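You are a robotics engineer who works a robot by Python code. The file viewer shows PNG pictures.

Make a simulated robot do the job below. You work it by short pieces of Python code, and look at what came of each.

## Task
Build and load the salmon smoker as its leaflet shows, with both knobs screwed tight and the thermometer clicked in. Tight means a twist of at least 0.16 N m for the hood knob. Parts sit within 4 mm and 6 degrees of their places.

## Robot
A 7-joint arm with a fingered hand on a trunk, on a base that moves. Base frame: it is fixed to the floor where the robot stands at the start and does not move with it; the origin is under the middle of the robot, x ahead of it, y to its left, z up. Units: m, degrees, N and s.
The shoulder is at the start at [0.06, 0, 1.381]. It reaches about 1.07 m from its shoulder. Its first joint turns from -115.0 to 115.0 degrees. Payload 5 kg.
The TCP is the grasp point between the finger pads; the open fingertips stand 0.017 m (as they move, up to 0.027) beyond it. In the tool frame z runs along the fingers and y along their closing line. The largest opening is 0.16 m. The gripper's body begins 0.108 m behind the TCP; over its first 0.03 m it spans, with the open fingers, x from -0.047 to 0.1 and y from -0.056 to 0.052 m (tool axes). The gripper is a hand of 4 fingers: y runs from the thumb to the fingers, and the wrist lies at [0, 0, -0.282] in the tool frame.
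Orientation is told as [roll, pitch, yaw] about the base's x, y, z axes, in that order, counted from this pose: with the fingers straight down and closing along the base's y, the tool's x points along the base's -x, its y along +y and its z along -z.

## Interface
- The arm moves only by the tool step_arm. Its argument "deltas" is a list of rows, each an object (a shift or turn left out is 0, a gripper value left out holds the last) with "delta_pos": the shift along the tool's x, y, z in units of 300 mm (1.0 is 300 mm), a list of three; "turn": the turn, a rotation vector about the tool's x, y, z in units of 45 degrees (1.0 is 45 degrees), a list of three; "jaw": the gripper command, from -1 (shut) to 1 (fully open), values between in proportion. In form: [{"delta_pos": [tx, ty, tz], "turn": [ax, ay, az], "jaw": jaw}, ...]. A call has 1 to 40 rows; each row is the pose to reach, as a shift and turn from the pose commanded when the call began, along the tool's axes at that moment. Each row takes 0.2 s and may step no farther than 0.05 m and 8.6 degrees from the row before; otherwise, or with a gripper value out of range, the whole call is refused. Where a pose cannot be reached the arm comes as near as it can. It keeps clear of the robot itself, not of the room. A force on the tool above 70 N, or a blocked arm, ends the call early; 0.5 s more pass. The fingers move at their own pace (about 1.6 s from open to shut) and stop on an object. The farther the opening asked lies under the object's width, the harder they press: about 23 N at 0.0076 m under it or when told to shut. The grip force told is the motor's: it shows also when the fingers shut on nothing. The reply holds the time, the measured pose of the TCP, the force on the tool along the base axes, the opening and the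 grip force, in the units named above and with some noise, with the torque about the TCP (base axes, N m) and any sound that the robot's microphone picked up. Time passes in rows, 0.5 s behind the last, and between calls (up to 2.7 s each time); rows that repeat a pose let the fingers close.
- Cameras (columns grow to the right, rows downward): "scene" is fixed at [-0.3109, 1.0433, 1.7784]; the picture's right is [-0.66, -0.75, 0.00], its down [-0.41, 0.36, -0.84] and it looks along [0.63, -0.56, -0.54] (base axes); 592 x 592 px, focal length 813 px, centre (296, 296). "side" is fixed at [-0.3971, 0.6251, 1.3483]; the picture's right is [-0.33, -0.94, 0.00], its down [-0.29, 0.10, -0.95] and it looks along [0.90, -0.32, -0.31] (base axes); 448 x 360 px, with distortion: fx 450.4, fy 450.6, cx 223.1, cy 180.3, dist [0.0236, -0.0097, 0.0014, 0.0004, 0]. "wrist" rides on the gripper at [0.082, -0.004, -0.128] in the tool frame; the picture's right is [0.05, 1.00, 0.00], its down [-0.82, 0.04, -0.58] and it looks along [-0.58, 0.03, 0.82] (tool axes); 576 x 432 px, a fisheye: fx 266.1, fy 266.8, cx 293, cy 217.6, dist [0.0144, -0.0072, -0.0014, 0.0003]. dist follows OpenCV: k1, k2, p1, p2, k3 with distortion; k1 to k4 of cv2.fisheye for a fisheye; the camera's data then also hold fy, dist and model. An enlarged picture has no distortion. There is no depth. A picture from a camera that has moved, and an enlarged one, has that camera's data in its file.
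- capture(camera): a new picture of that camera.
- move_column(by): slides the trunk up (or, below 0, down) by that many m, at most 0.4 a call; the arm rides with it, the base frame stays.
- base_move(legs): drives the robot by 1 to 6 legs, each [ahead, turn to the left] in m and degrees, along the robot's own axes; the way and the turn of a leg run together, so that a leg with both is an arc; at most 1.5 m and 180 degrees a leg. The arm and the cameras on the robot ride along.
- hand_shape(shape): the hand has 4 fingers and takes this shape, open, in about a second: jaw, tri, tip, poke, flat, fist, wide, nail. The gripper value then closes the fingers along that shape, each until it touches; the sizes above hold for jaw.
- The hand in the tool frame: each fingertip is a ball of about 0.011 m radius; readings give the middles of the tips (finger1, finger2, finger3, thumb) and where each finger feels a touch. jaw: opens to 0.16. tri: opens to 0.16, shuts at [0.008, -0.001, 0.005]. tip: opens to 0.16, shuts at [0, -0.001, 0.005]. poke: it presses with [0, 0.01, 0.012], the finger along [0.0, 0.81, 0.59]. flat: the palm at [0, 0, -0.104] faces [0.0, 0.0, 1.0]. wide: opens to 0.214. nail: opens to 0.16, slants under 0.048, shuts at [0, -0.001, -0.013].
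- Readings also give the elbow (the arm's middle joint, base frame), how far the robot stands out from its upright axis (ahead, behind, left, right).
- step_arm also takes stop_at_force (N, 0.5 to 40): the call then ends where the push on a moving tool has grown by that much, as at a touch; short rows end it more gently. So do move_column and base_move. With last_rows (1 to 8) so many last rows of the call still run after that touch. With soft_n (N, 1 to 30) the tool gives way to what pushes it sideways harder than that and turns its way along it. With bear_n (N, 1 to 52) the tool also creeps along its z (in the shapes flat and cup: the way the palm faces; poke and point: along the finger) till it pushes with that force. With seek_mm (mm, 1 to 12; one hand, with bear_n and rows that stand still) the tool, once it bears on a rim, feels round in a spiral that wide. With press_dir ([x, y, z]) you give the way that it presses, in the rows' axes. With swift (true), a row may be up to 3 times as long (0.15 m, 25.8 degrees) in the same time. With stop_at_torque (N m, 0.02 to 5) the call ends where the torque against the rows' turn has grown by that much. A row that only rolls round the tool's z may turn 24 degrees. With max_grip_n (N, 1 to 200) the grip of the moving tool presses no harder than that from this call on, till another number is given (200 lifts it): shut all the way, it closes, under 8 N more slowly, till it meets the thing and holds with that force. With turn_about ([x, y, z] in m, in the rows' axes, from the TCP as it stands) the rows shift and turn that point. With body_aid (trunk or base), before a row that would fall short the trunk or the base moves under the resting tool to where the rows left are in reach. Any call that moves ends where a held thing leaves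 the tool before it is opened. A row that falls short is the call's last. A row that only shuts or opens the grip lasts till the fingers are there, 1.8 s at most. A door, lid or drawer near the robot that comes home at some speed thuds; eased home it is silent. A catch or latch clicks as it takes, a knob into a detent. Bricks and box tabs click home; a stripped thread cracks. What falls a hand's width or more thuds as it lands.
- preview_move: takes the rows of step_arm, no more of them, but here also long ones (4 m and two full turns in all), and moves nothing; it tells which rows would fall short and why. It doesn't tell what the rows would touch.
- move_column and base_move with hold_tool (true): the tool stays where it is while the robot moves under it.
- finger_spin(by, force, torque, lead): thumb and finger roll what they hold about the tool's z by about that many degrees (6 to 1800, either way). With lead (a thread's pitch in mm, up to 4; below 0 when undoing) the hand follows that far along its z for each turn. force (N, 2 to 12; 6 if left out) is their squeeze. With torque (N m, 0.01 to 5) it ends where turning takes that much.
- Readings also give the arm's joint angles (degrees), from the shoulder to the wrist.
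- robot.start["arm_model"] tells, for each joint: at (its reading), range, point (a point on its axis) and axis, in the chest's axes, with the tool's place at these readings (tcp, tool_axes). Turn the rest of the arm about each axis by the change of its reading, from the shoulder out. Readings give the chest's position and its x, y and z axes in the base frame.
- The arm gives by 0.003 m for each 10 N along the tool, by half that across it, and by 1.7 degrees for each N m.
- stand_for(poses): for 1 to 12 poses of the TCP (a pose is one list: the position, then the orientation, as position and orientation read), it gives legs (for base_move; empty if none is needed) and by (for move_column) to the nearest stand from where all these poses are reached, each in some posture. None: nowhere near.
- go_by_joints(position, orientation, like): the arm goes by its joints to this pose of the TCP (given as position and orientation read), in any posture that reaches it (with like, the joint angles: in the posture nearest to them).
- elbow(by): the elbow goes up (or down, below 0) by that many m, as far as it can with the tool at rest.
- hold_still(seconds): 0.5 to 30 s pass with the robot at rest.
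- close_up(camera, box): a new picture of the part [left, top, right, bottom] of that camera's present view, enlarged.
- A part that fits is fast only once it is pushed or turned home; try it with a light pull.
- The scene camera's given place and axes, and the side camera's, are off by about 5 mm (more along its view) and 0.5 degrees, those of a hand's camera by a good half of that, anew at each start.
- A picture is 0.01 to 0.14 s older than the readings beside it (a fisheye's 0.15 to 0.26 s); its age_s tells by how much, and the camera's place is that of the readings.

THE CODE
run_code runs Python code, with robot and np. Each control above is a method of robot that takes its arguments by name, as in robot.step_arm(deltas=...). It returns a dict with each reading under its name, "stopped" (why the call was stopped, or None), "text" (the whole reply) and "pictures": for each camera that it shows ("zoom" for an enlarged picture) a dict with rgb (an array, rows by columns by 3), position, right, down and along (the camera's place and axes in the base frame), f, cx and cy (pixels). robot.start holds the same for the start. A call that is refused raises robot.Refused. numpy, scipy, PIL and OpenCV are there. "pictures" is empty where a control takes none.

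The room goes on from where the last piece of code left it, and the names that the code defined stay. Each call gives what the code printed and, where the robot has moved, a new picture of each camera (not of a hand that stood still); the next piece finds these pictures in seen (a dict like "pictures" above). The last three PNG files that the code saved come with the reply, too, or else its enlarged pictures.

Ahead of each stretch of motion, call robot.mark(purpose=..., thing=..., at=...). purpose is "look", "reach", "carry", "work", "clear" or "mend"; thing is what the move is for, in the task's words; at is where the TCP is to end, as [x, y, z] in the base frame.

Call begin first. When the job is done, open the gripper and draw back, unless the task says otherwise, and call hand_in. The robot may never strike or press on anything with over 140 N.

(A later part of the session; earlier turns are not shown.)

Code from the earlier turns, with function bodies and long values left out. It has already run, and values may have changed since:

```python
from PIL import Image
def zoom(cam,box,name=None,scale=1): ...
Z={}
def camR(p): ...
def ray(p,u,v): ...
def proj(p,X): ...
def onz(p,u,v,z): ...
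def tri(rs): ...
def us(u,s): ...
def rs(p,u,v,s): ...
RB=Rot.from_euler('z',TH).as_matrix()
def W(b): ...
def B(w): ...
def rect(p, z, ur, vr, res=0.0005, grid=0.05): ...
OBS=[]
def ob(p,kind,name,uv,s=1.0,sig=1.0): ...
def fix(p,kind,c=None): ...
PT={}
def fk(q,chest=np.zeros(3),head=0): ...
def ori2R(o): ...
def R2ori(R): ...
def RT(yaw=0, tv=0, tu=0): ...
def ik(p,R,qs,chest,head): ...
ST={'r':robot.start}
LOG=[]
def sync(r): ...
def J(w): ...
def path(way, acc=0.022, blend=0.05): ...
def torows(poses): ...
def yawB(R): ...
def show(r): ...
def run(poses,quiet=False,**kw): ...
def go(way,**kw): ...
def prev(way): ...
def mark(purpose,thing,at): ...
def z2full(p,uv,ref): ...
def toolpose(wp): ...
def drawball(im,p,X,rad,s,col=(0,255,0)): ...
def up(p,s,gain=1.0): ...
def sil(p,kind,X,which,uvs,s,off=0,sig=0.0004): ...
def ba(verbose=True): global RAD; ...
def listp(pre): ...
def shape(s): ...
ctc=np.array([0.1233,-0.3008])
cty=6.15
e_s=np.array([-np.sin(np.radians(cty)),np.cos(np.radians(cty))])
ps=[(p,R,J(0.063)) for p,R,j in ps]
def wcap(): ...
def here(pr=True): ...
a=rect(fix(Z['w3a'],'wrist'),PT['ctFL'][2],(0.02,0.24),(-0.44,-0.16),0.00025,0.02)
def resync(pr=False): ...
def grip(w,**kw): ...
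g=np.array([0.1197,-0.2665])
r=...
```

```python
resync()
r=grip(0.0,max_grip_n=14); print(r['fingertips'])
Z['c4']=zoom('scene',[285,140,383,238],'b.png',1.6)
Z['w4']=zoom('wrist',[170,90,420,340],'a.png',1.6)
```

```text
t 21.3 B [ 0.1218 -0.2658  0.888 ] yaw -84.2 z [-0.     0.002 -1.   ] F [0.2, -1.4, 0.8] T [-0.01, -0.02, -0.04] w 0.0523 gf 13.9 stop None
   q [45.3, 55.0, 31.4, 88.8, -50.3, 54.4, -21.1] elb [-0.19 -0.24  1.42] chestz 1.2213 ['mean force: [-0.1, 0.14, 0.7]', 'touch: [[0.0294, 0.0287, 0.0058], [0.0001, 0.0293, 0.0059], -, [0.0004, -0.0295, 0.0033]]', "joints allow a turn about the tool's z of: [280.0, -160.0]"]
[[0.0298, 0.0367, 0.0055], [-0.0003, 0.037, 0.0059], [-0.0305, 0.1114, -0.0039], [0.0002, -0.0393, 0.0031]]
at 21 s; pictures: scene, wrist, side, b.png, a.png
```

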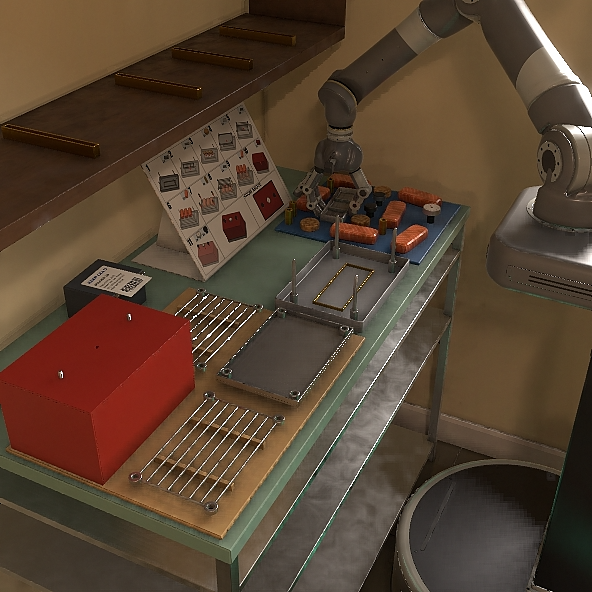

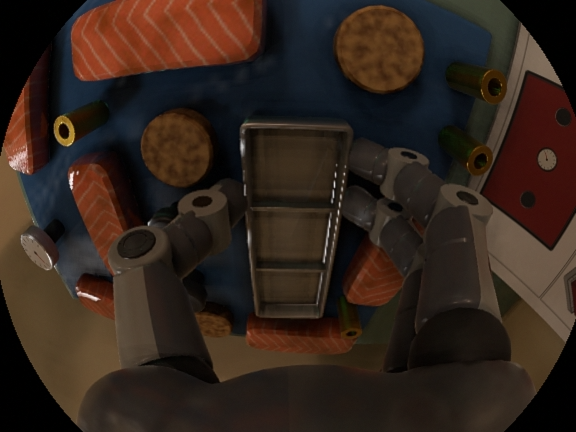

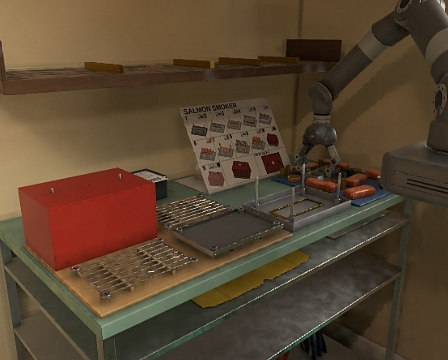

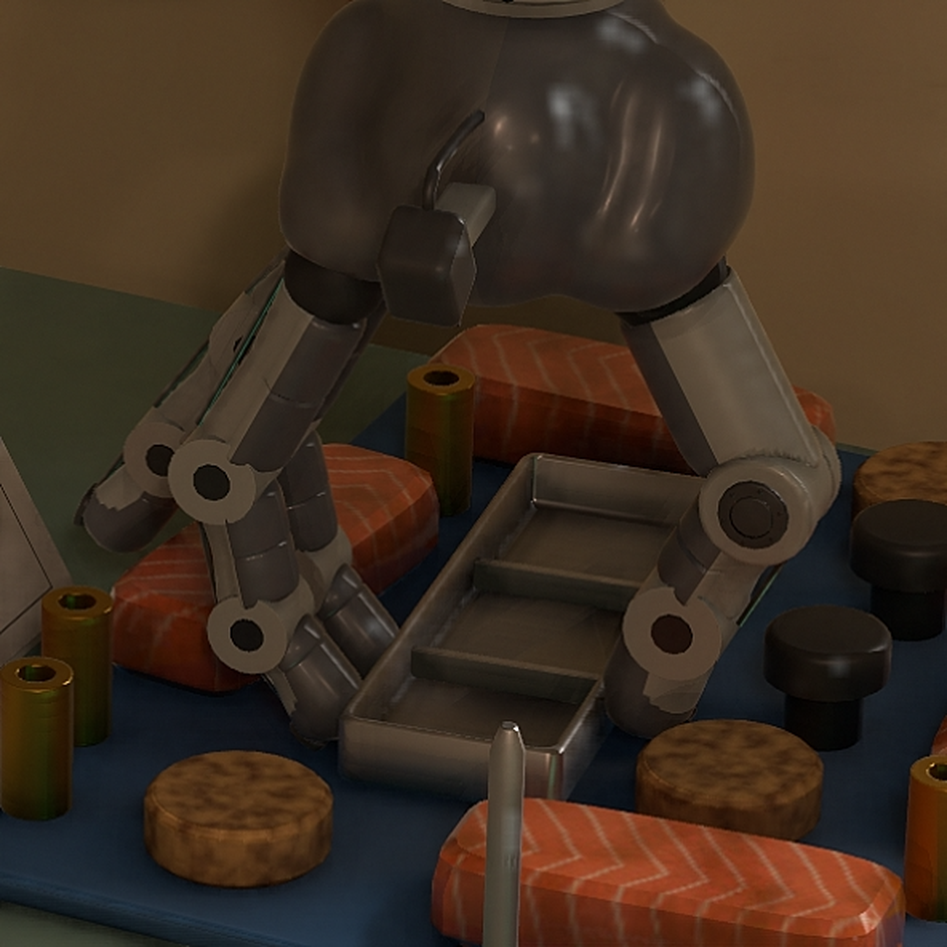

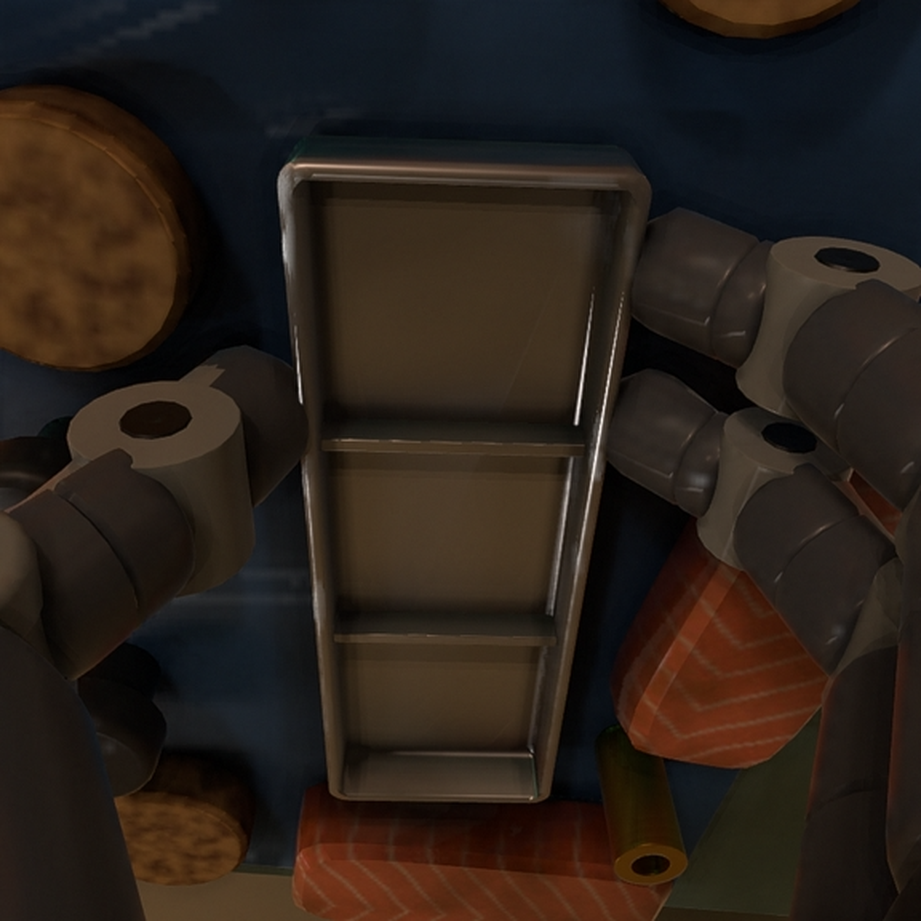

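```python
BC=np.mean([B(PT[k]) for k in ('tipFL','tipFR','tipNL','tipNR')],0); print(BC)
tp,tR,_=resync(True); g0=B(tp); GT=(tp.copy(),tR.copy())
mark('carry','chip tray',W([BC[0],BC[1]+0.035,0.885]))
way=[dict(p=W([g0[0],g0[1],0.92]),v=0.015,b=0.015),dict(p=W([0.095,-0.245,1.005]),b=0.05),dict(p=W([BC[0],BC[1]+0.03,1.02]),R=RT(-90.4),b=0.05),dict(p=W([BC[0],BC[1]+0.035,0.90]),v=0.035)]
r=go(way); print(r['fingertips'])
```

```text
[-0.0223  0.0271  0.969 ]
actual B [ 0.1215 -0.2655  0.8875] yaw -84.15 z [-0.0002 -0.0021 -1.    ]  cmd [ 0.1201 -0.2666  0.8884]
t 24.9 B [-0.0228  0.0597  0.8995] yaw -90.3 z [-0.002  0.003 -1.   ] F [0.3, 0.3, -0.7] T [0.02, -0.02, -0.02] w 0.0517 gf 14.6 stop None
   q [17.6, 35.6, 31.6, 127.2, -48.8, 31.9, 37.2] elb [-0.18 -0.07  1.51] chestz 1.2213 ['touch: [[0.0298, 0.0285, 0.0058], [0.0, 0.0289, 0.0073], [-0.0301, 0.0951, 0.0121], [0.0003, -0.0288, 0.0036]]', "joints allow a turn about the tool's z of: [250.0, -220.0]"]
[[0.0294, 0.0355, 0.0063], [0.0004, 0.0369, 0.0068], [-0.0299, 0.1003, 0.0033], [0.0002, -0.0393, 0.0031]]
at 25 s; pictures: scene, wrist, side
```

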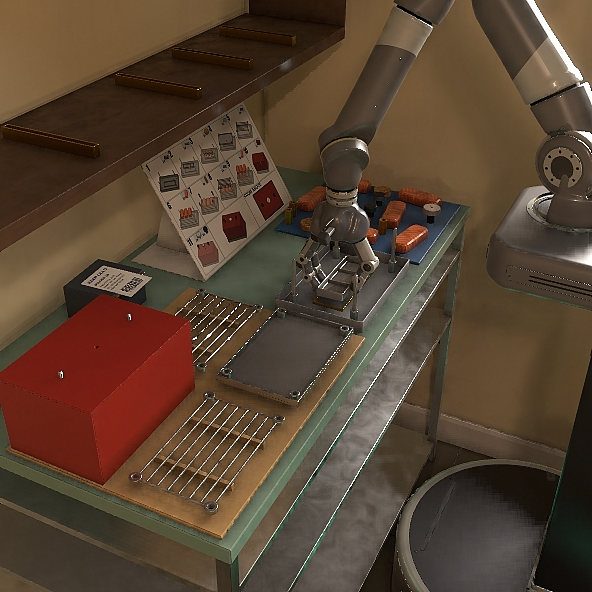

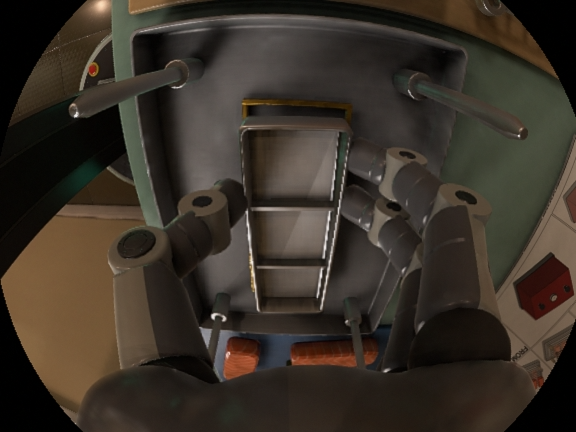

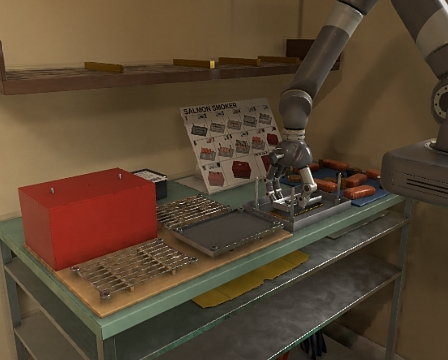

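```python
here()
Z['w5']=zoom('wrist',[170,90,420,340],'a.png',2)
Z['c5']=zoom('scene',[295,230,393,328],'b.png',2)
Z['s5']=zoom('side',[255,175,335,239],'c.png',2.4)
```

```text
actual B [-0.0218  0.0602  0.9004] yaw -90.14 z [-0.0016  0.0018 -1.    ]  cmd [-0.0223  0.0621  0.9   ]
at 25 s; pictures: a.png, b.png, c.png
```

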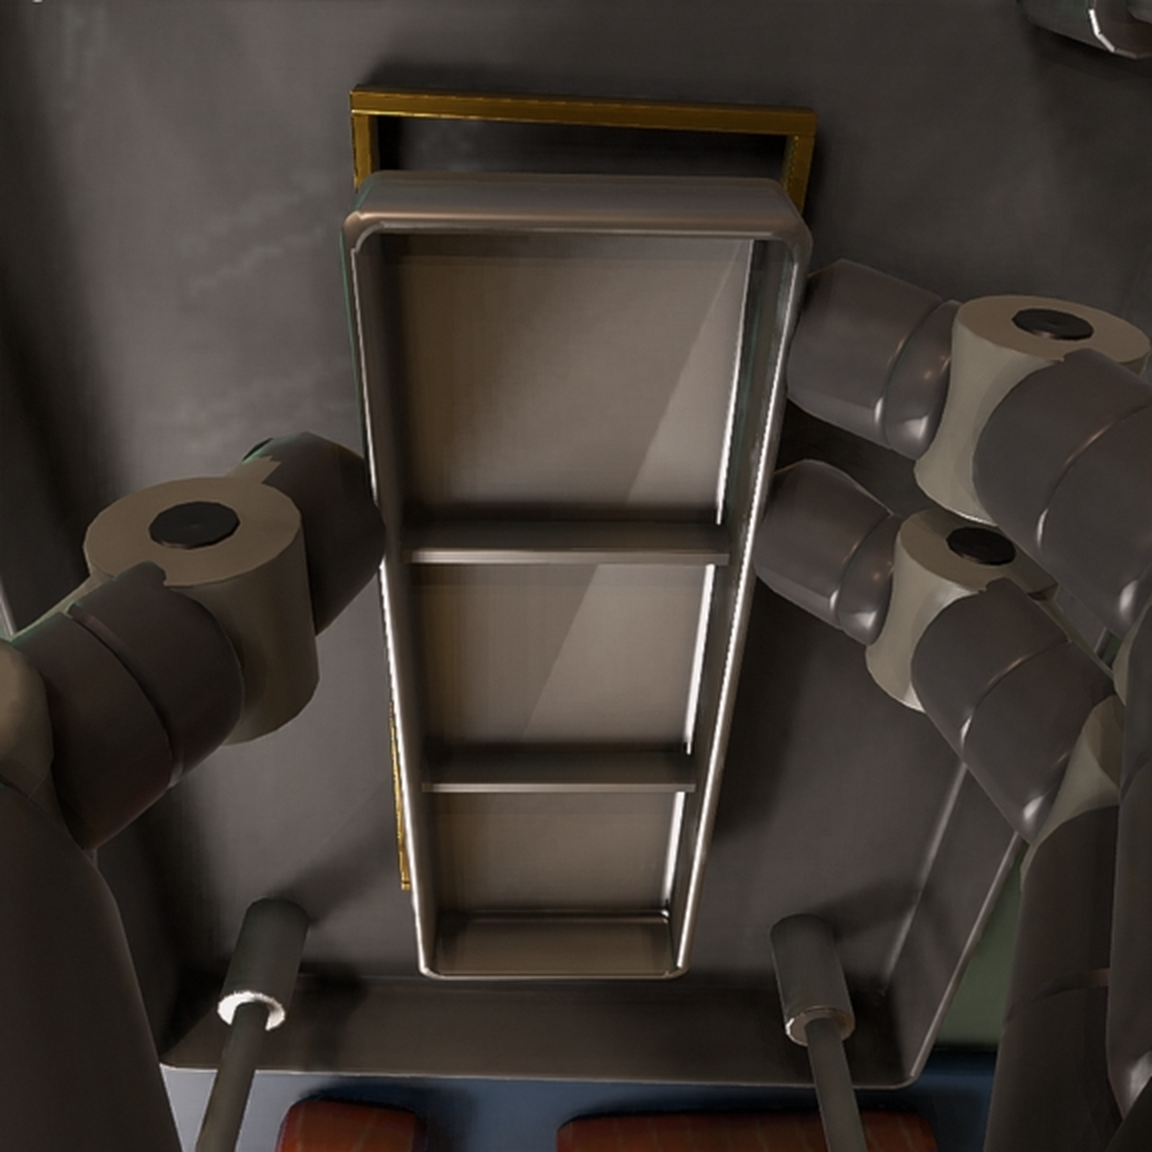

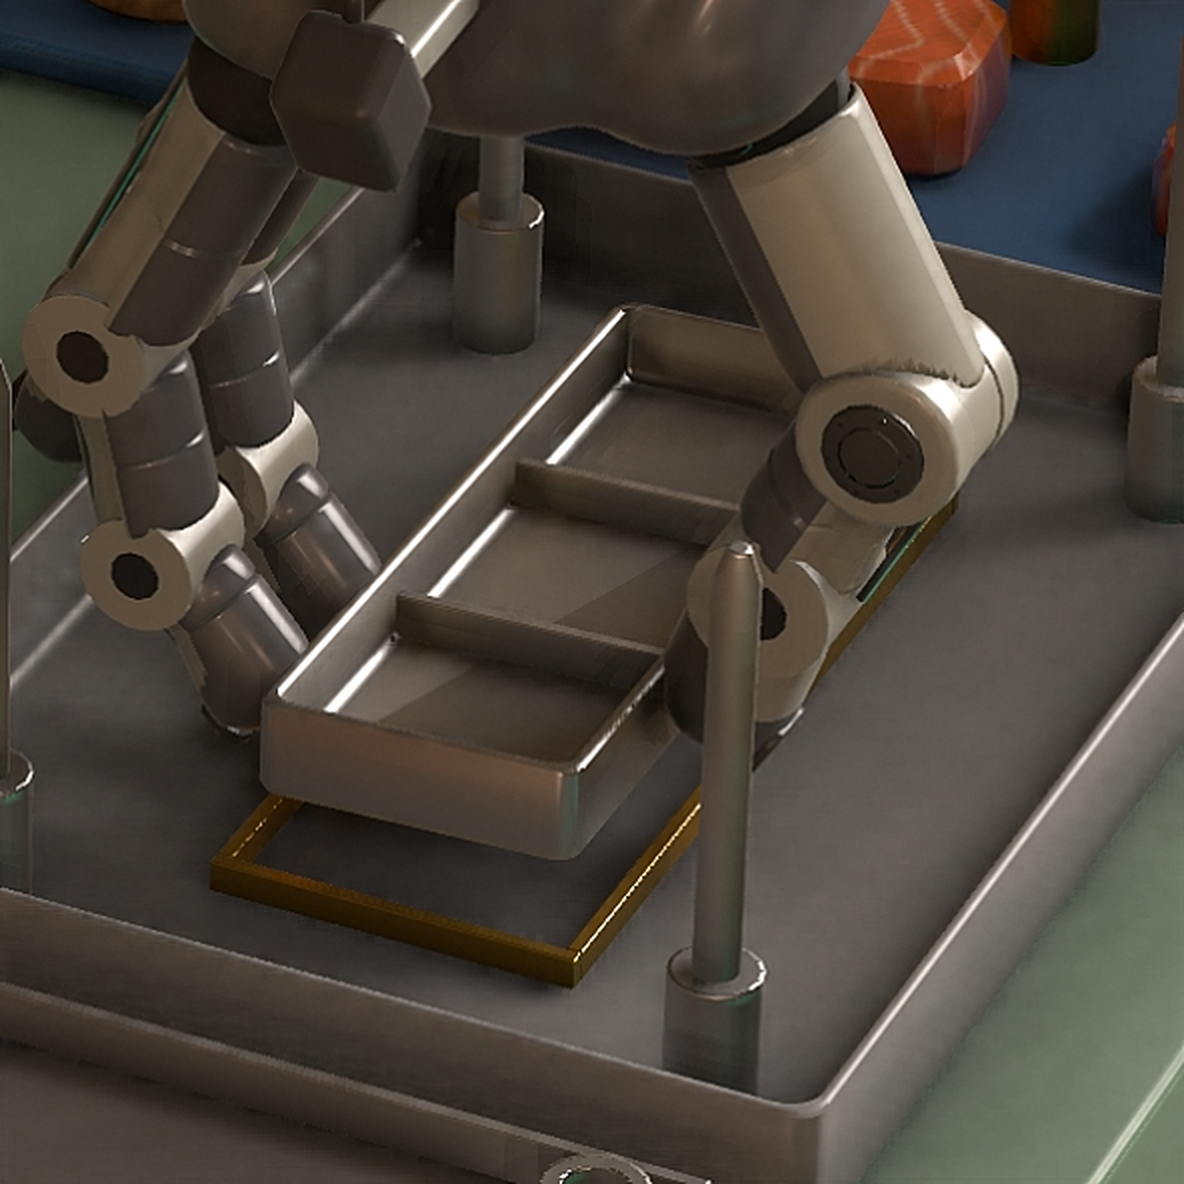

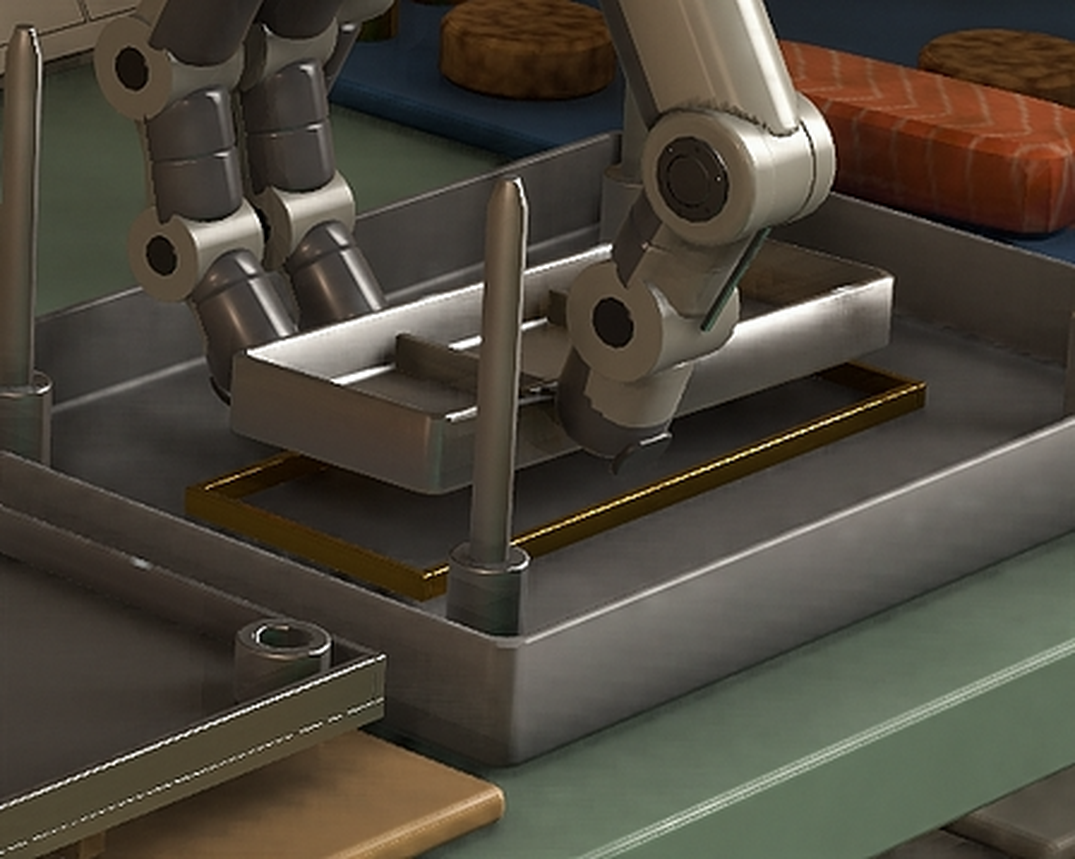

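```python
for k,uv in {'frNL':(351,109),'frFL':(816,131),'frNR':(401,889)}.items(): ob(Z['w5'],'wrist',k,uv,2,0.8)
for k,uv in {'frNL':(575,962),'frFL':(211,862),'tipNL':(741,548)}.items(): ob(Z['c5'],'scene',k,uv,2,0.8)
for k,uv in {'frNL':(425,577),'frFL':(186,490),'frNR':(926,385),'tipNL':(511,180),'tipFL':(23,28)}.items(): ob(Z['s5'],'side',k,uv,2.4,0.8)
Z['w5l']=zoom('wrist',[50,70,130,140]); Z['w5r']=zoom('wrist',[470,90,550,160])
Image.fromarray(np.hstack([up(Z['w5l'],1.2,1.3),up(Z['w5r'],1.2,1.3)])).save('b.png')
ba(); listp(('ti','fr'))
def pb(p,kind,uv,s,z): return B(onz(fix(p,kind),us(uv[0],s),us(uv[1],s),z))
zr=0.8846+0.9004-0.8875
for z in (zr,zr+0.002):
  print(z,[pb(Z['w5'],'wrist',uv,2,z)[:2] for uv in [(343,245),(419,965),(812,255),(689,965),(580,222),(550,979)]])
  print('  bottom',pb(Z['w5'],'wrist',(580,174),2,z-0.018)[:2])
print('frame inner',[pb(Z['w5'],'wrist',uv,2,PT['frFL'][2])[:2] for uv in [(369,116),(796,137)]])
print(tri([rs(fix(Z['c5'],'scene'),628,306,2),rs(fix(Z['w5'],'wrist'),685,975,2)]))
for a,b in [((265,698),(807,230)),((575,768),(349,214))]:
    X,e=tri([rs(fix(Z['c5'],'scene'),*a,2),rs(fix(Z['w5'],'wrist'),*b,2)]); print(B(X),e)
```

```text
{'scene': (array([ 1.3, -1. ,  7.9]), array([-0.1 ,  0.31, -0.27])), 'side': (array([-1.4, -2.4,  0.8]), array([ 0.25,  0.2 , -0.28])), 'wrist': (array([-0.6, -1.1, -1.2]), array([-0.19,  0.01,  0.49]))} [0.0102 0.0127]
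rms 0.6973147054952405 [] sil 1.073023769887483
frFL [0.0122 0.1114 0.8677]
frFR [ 0.0102 -0.059   0.8679]
frNL [-0.0545  0.1119  0.868 ]
frNR [-0.0559 -0.0593  0.8681]
tipFL [0.0444 0.1326 0.9687]
tipFR [ 0.0425 -0.079   0.969 ]
tipNL [-0.0876  0.1334  0.9688]
tipNR [-0.0891 -0.0779  0.9692]
0.8975000000000002 [array([-0.0518,  0.1018]), array([-0.0482, -0.0464]), array([0.0073, 0.1028]), array([ 0.0078, -0.0444]), array([-0.0222,  0.1058]), array([-0.0209, -0.0503])]
  bottom [-0.022   0.1071]
0.8995000000000002 [array([-0.0514,  0.1024]), array([-0.0478, -0.0435]), array([0.0068, 0.1035]), array([ 0.0073, -0.0416]), array([-0.0223,  0.1063]), array([-0.0209, -0.0473])]
  bottom [-0.0221  0.1076]
frame inner [array([-0.0524,  0.1111]), array([0.0094, 0.1107])]
(array([ 0.7656, -0.0711,  0.8861]), [0.0005630130527072275, 0.000563013052707239])
[0.0055 0.1064 0.8995] [0.00014207076943346911, 0.00014207076943362814]
[-0.0503  0.1065  0.9015] [0.0003540914251537696, 0.00035409142515403764]
at 25 s; pictures: b.png
```

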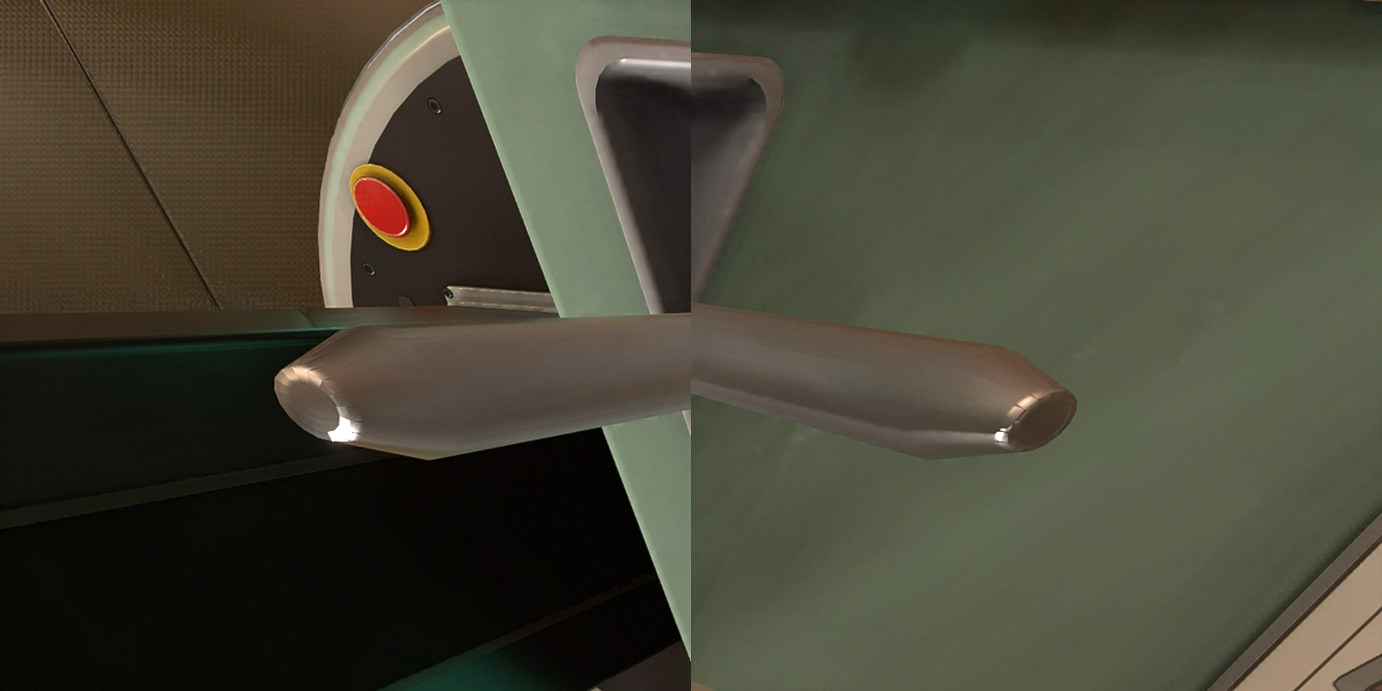

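```python
def drop(p,name):
    OBS[:]=[o for o in OBS if not(o[0] is p and o[2]==name)]
for p,d in [(Z['w1a'],{'frNL':(389,450),'frFL':(640,494)}),(Z['w5'],{'frNL':(351,93),'frFL':(817,114)})]:
    for k,uv in d.items(): drop(p,k); ob(p,'wrist',k,uv,2,0.8)
ob(Z['w5l'],'wrist','tipNL',(305,404),1.2,4); ob(Z['w5r'],'wrist','tipFL',(352,420),1.2,4)
ba(); listp(('ti','fr','ct','sp'))
for z in (0.9005,0.893):
  print(z,[pb(Z['w5'],'wrist',uv,2,z)[:2] for uv in [(343,245),(812,255),(580,222),(419,965),(689,965),(550,979)]])
print('  bottom',pb(Z['w5'],'wrist',(580,174),2,0.9005-0.018)[:2])
print('frame inner',[pb(Z['w5'],'wrist',uv,2,PT['frFL'][2])[:2] for uv in [(369,114),(796,135)]])
for a,b in [((265,698),(807,230)),((575,768),(349,214))]:
    X,e=tri([rs(fix(Z['c5'],'scene'),*a,2),rs(fix(Z['w5'],'wrist'),*b,2)]); print(B(X),e)
```

```text
{'scene': (array([ 1. , -2.4,  4.3]), array([-0.16,  0.29, -0.16])), 'side': (array([-2.5, -2.6, -1.5]), array([ 0.26,  0.21, -0.14])), 'wrist': (array([-0.7, -0.7, -1.1]), array([-0.06,  0.03,  0.55]))} [0.0101 0.0128]
rms 1.2108679091181571 [('wrist', 'tipNL', array([7.8, 6. ])), ('wrist', 'tipFL', array([-2.2,  6.2]))] sil 1.0567081112614887
ctFL [ 0.142  -0.2172  0.8843]
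ctFR [ 0.1581 -0.3756  0.8843]
ctNL [ 0.0867 -0.2239  0.8844]
ctNR [ 0.1039 -0.3827  0.8845]
frFL [0.0119 0.1137 0.8685]
frFR [ 0.0102 -0.0584  0.8682]
frNL [-0.0545  0.1139  0.8685]
frNR [-0.0558 -0.0586  0.8683]
sp1 [ 0.2067 -0.1723  0.9027]
sp2 [ 0.215  -0.212   0.9027]
sp3 [ 0.1865 -0.3729  0.9025]
sp4 [-0.0122 -0.2224  0.9028]
tipFL [0.045  0.1329 0.9686]
tipFR [ 0.0426 -0.0789  0.9689]
tipNL [-0.0875  0.1339  0.9688]
tipNR [-0.0891 -0.0777  0.969 ]
0.9005 [array([-0.0512,  0.1026]), array([0.0066, 0.1036]), array([-0.0223,  0.1065]), array([-0.0477, -0.0418]), array([ 0.007, -0.04 ]), array([-0.021 , -0.0456])]
0.893 [array([-0.0526,  0.1003]), array([0.0085, 0.1013]), array([-0.022 ,  0.1044]), array([-0.0489, -0.0525]), array([ 0.0089, -0.0506]), array([-0.0207, -0.0565])]
  bottom [-0.022   0.1078]
frame inner [array([-0.0521,  0.1115]), array([0.0093, 0.1111])]
[0.006  0.1062 0.8988] [0.00010802399553765496, 0.00010802399553752121]
[-0.0501  0.1065  0.9011] [5.9167527425515274e-05, 5.91675274256007e-05]
at 25 s; pictures: none, as the robot has not moved
```

```python
tp,tR,_=resync(True); b=B(tp)
Rn=RT(yawB(tR)-1.4,0,-2.0)
mark('carry','chip tray',W([b[0]+0.0002,b[1]+0.0026,0.883]))
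r=go([dict(p=W([b[0]+0.0002,b[1]+0.0026,0.893]),R=Rn,v=0.004,b=0.002),dict(p=W([b[0]+0.0002,b[1]+0.0026,0.881]),v=0.003)],stop_at_force=4); print(r['fingertips'])
here()
Z['w6']=zoom('wrist',[170,90,420,340],'a.png',2)
Z['c6']=zoom('scene',[295,230,393,328],'b.png',2)
Z['s6']=zoom('side',[255,175,335,239],'c.png',2.4)
```

```text
actual B [-0.0218  0.0602  0.9004] yaw -90.14 z [-0.0016  0.0018 -1.    ]  cmd [-0.0223  0.0621  0.9   ]
t 26.6 B [-0.0228  0.0629  0.894 ] yaw -91.8 z [ 0.006 -0.037 -0.999] F [1.0, -0.2, -0.4] T [0.05, -0.09, -0.01] w 0.0517 gf 14.5 stop stopped in row 6: the force on the tool changed by as much as was asked; the commanded pose now lies on the row's line, as far along as the tool got
   q [12.4, 35.5, 28.0, 127.2, -50.9, 31.2, 43.2] elb [-0.18 -0.05  1.52] chestz 1.2212 ['touch: [[0.0301, 0.0293, 0.006], [0.0002, 0.0292, 0.007], [-0.0297, 0.097, 0.0084], [0.0008, -0.0291, 0.0049]]', "joints allow a turn about the tool's z of: [240.0, -220.0]", "stopped in row 6: the force on the tool changed by as much as was asked; the commanded pose now lies on the row's line, as far along as the tool got"]
[[0.0294, 0.0355, 0.0063], [0.0004, 0.0369, 0.0068], [-0.0295, 0.1022, 0.001], [0.0002, -0.0393, 0.0031]]
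actual B [-0.0236  0.0639  0.893 ] yaw -91.66 z [ 0.0082 -0.0378 -0.9993]  cmd [-0.0228  0.0629  0.894 ]
at 27 s; pictures: scene, wrist, side, a.png, b.png, c.png
```

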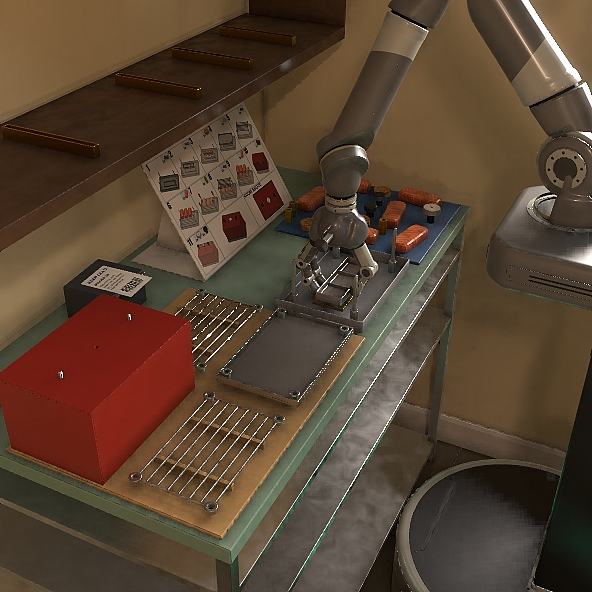

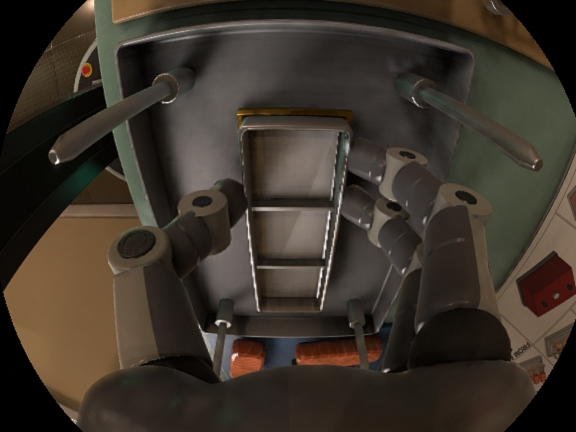

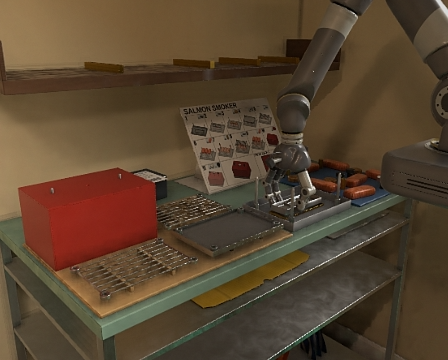

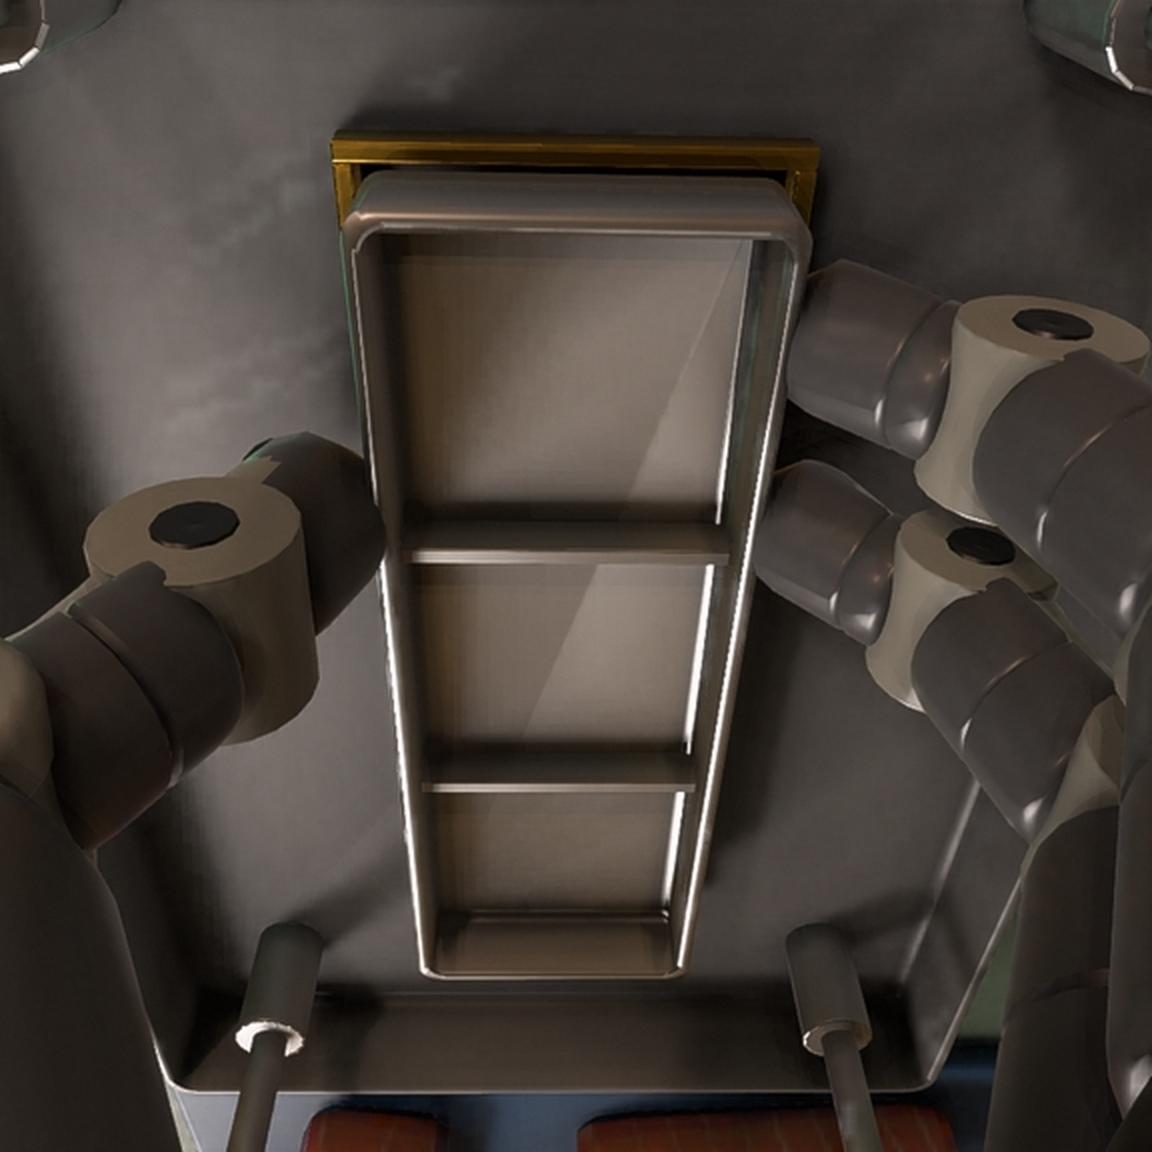

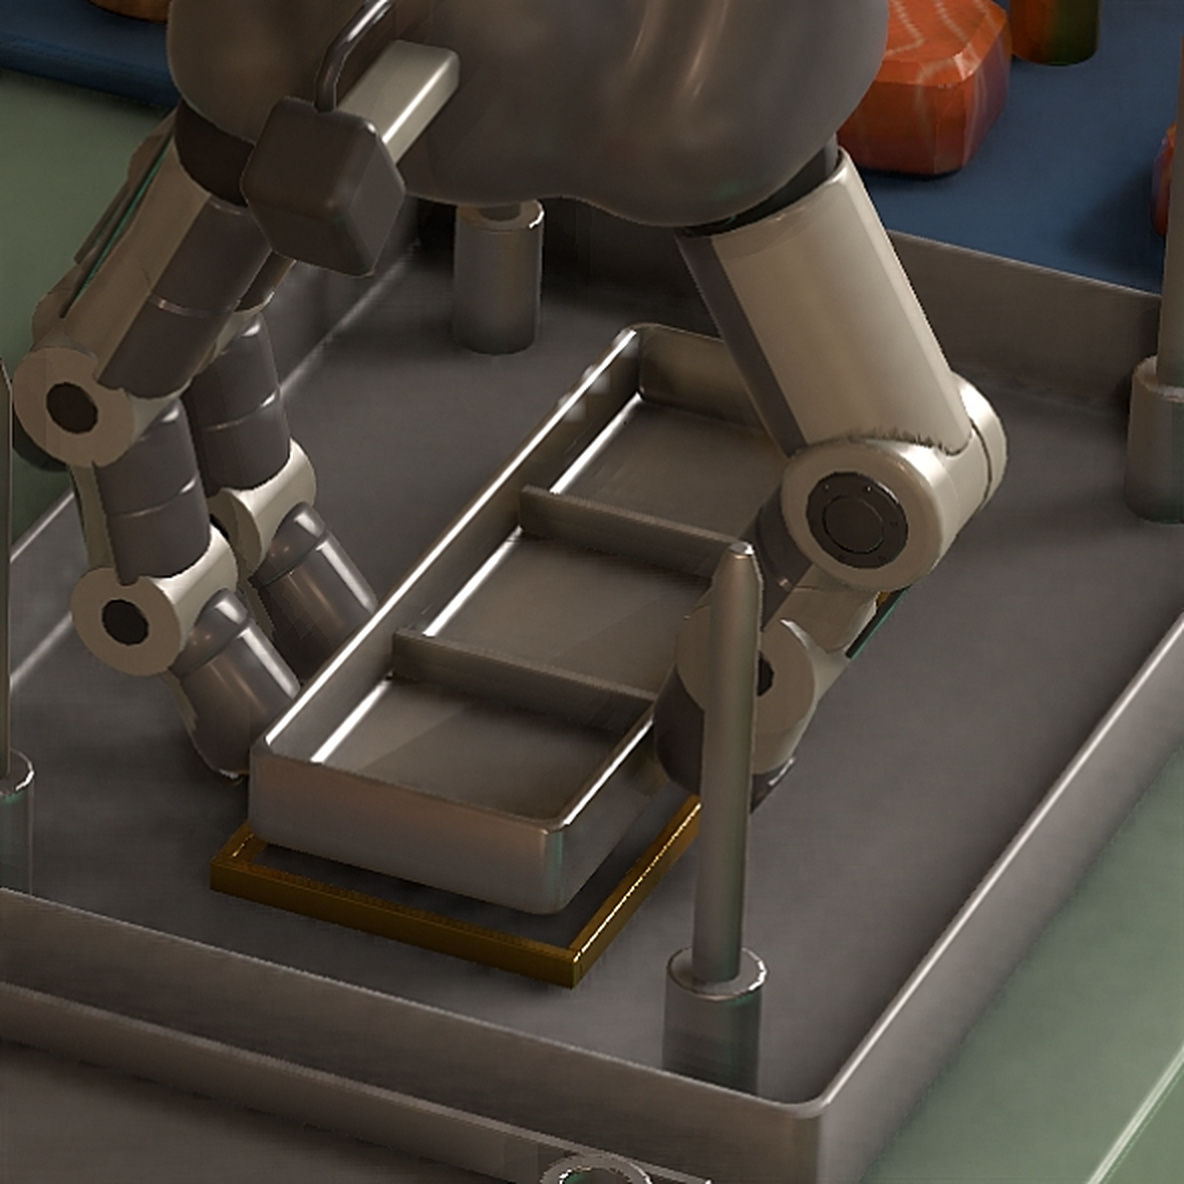

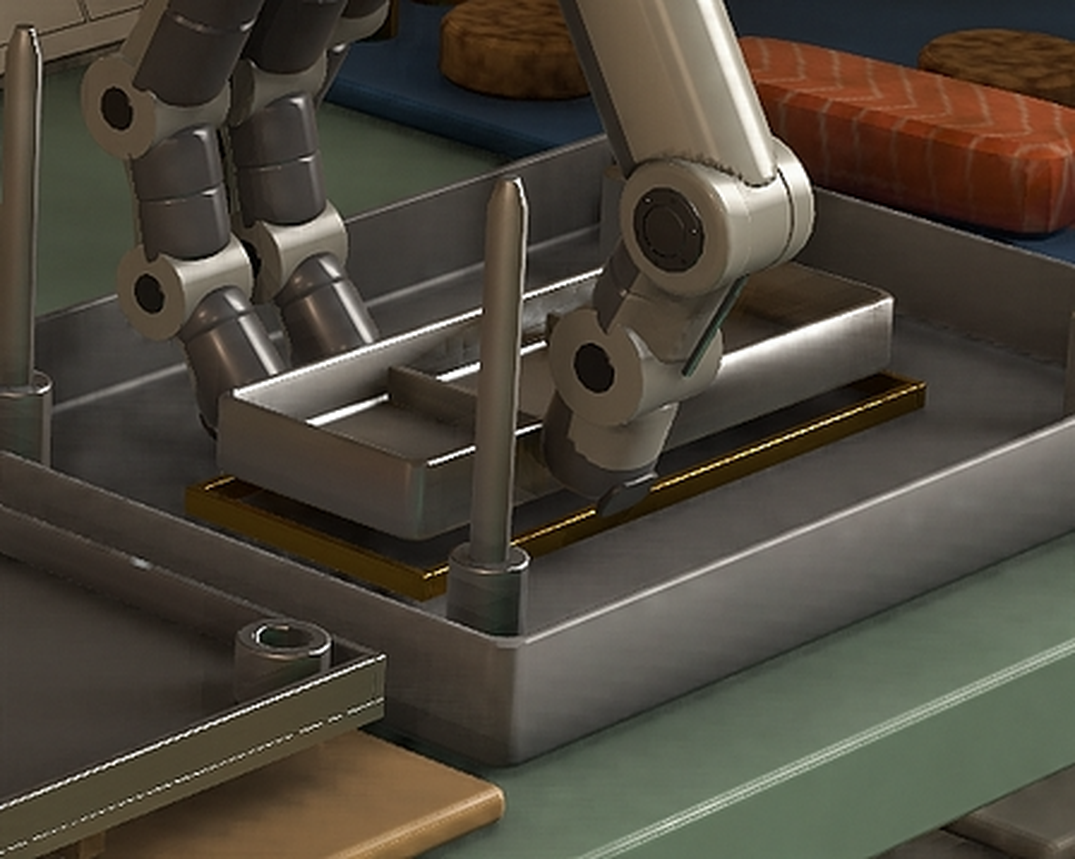

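```python
tp,tR,_=resync(True); b=B(tp)
r=go([dict(p=W([b[0]+0.0004,b[1]-0.0012,0.890]),v=0.0012,b=0.001),dict(p=W([b[0]+0.0006,b[1]-0.0012,0.8825]),v=0.0012)],stop_at_force=10); print(r['fingertips'])
here()
Z['w6']=zoom('wrist',[170,90,420,340],'a.png',2)
Z['c6']=zoom('scene',[295,230,393,328],'b.png',2)
Z['s6']=zoom('side',[255,175,335,239],'c.png',2.4)
```

```text
actual B [-0.0236  0.0639  0.893 ] yaw -91.66 z [ 0.0082 -0.0378 -0.9993]  cmd [-0.0228  0.0629  0.894 ]
t 28.7 B [-0.0221  0.0632  0.8856] yaw -91.8 z [ 0.015 -0.037 -0.999] F [1.2, -0.3, 3.2] T [0.06, -0.34, 0.04] w 0.0517 gf 14.3 stop None
   q [11.1, 36.6, 26.4, 127.0, -52.0, 29.7, 45.0] elb [-0.18 -0.05  1.51] chestz 1.2213 ['touch: [[0.0301, 0.0284, 0.0049], [0.0004, 0.0293, 0.0066], [-0.0294, 0.0948, -0.0008], [0.0009, -0.0295, 0.0047]]', "joints allow a turn about the tool's z of: [240.0, -230.0]"]
[[0.0294, 0.0355, 0.0063], [0.0004, 0.0369, 0.0068], [-0.03, 0.1058, 0.0], [0.0002, -0.0393, 0.0031]]
actual B [-0.0219  0.0622  0.8855] yaw -91.65 z [ 0.0135 -0.0406 -0.9991]  cmd [-0.023   0.0627  0.8825]
at 29 s; pictures: scene, wrist, side, a.png, b.png, c.png
```

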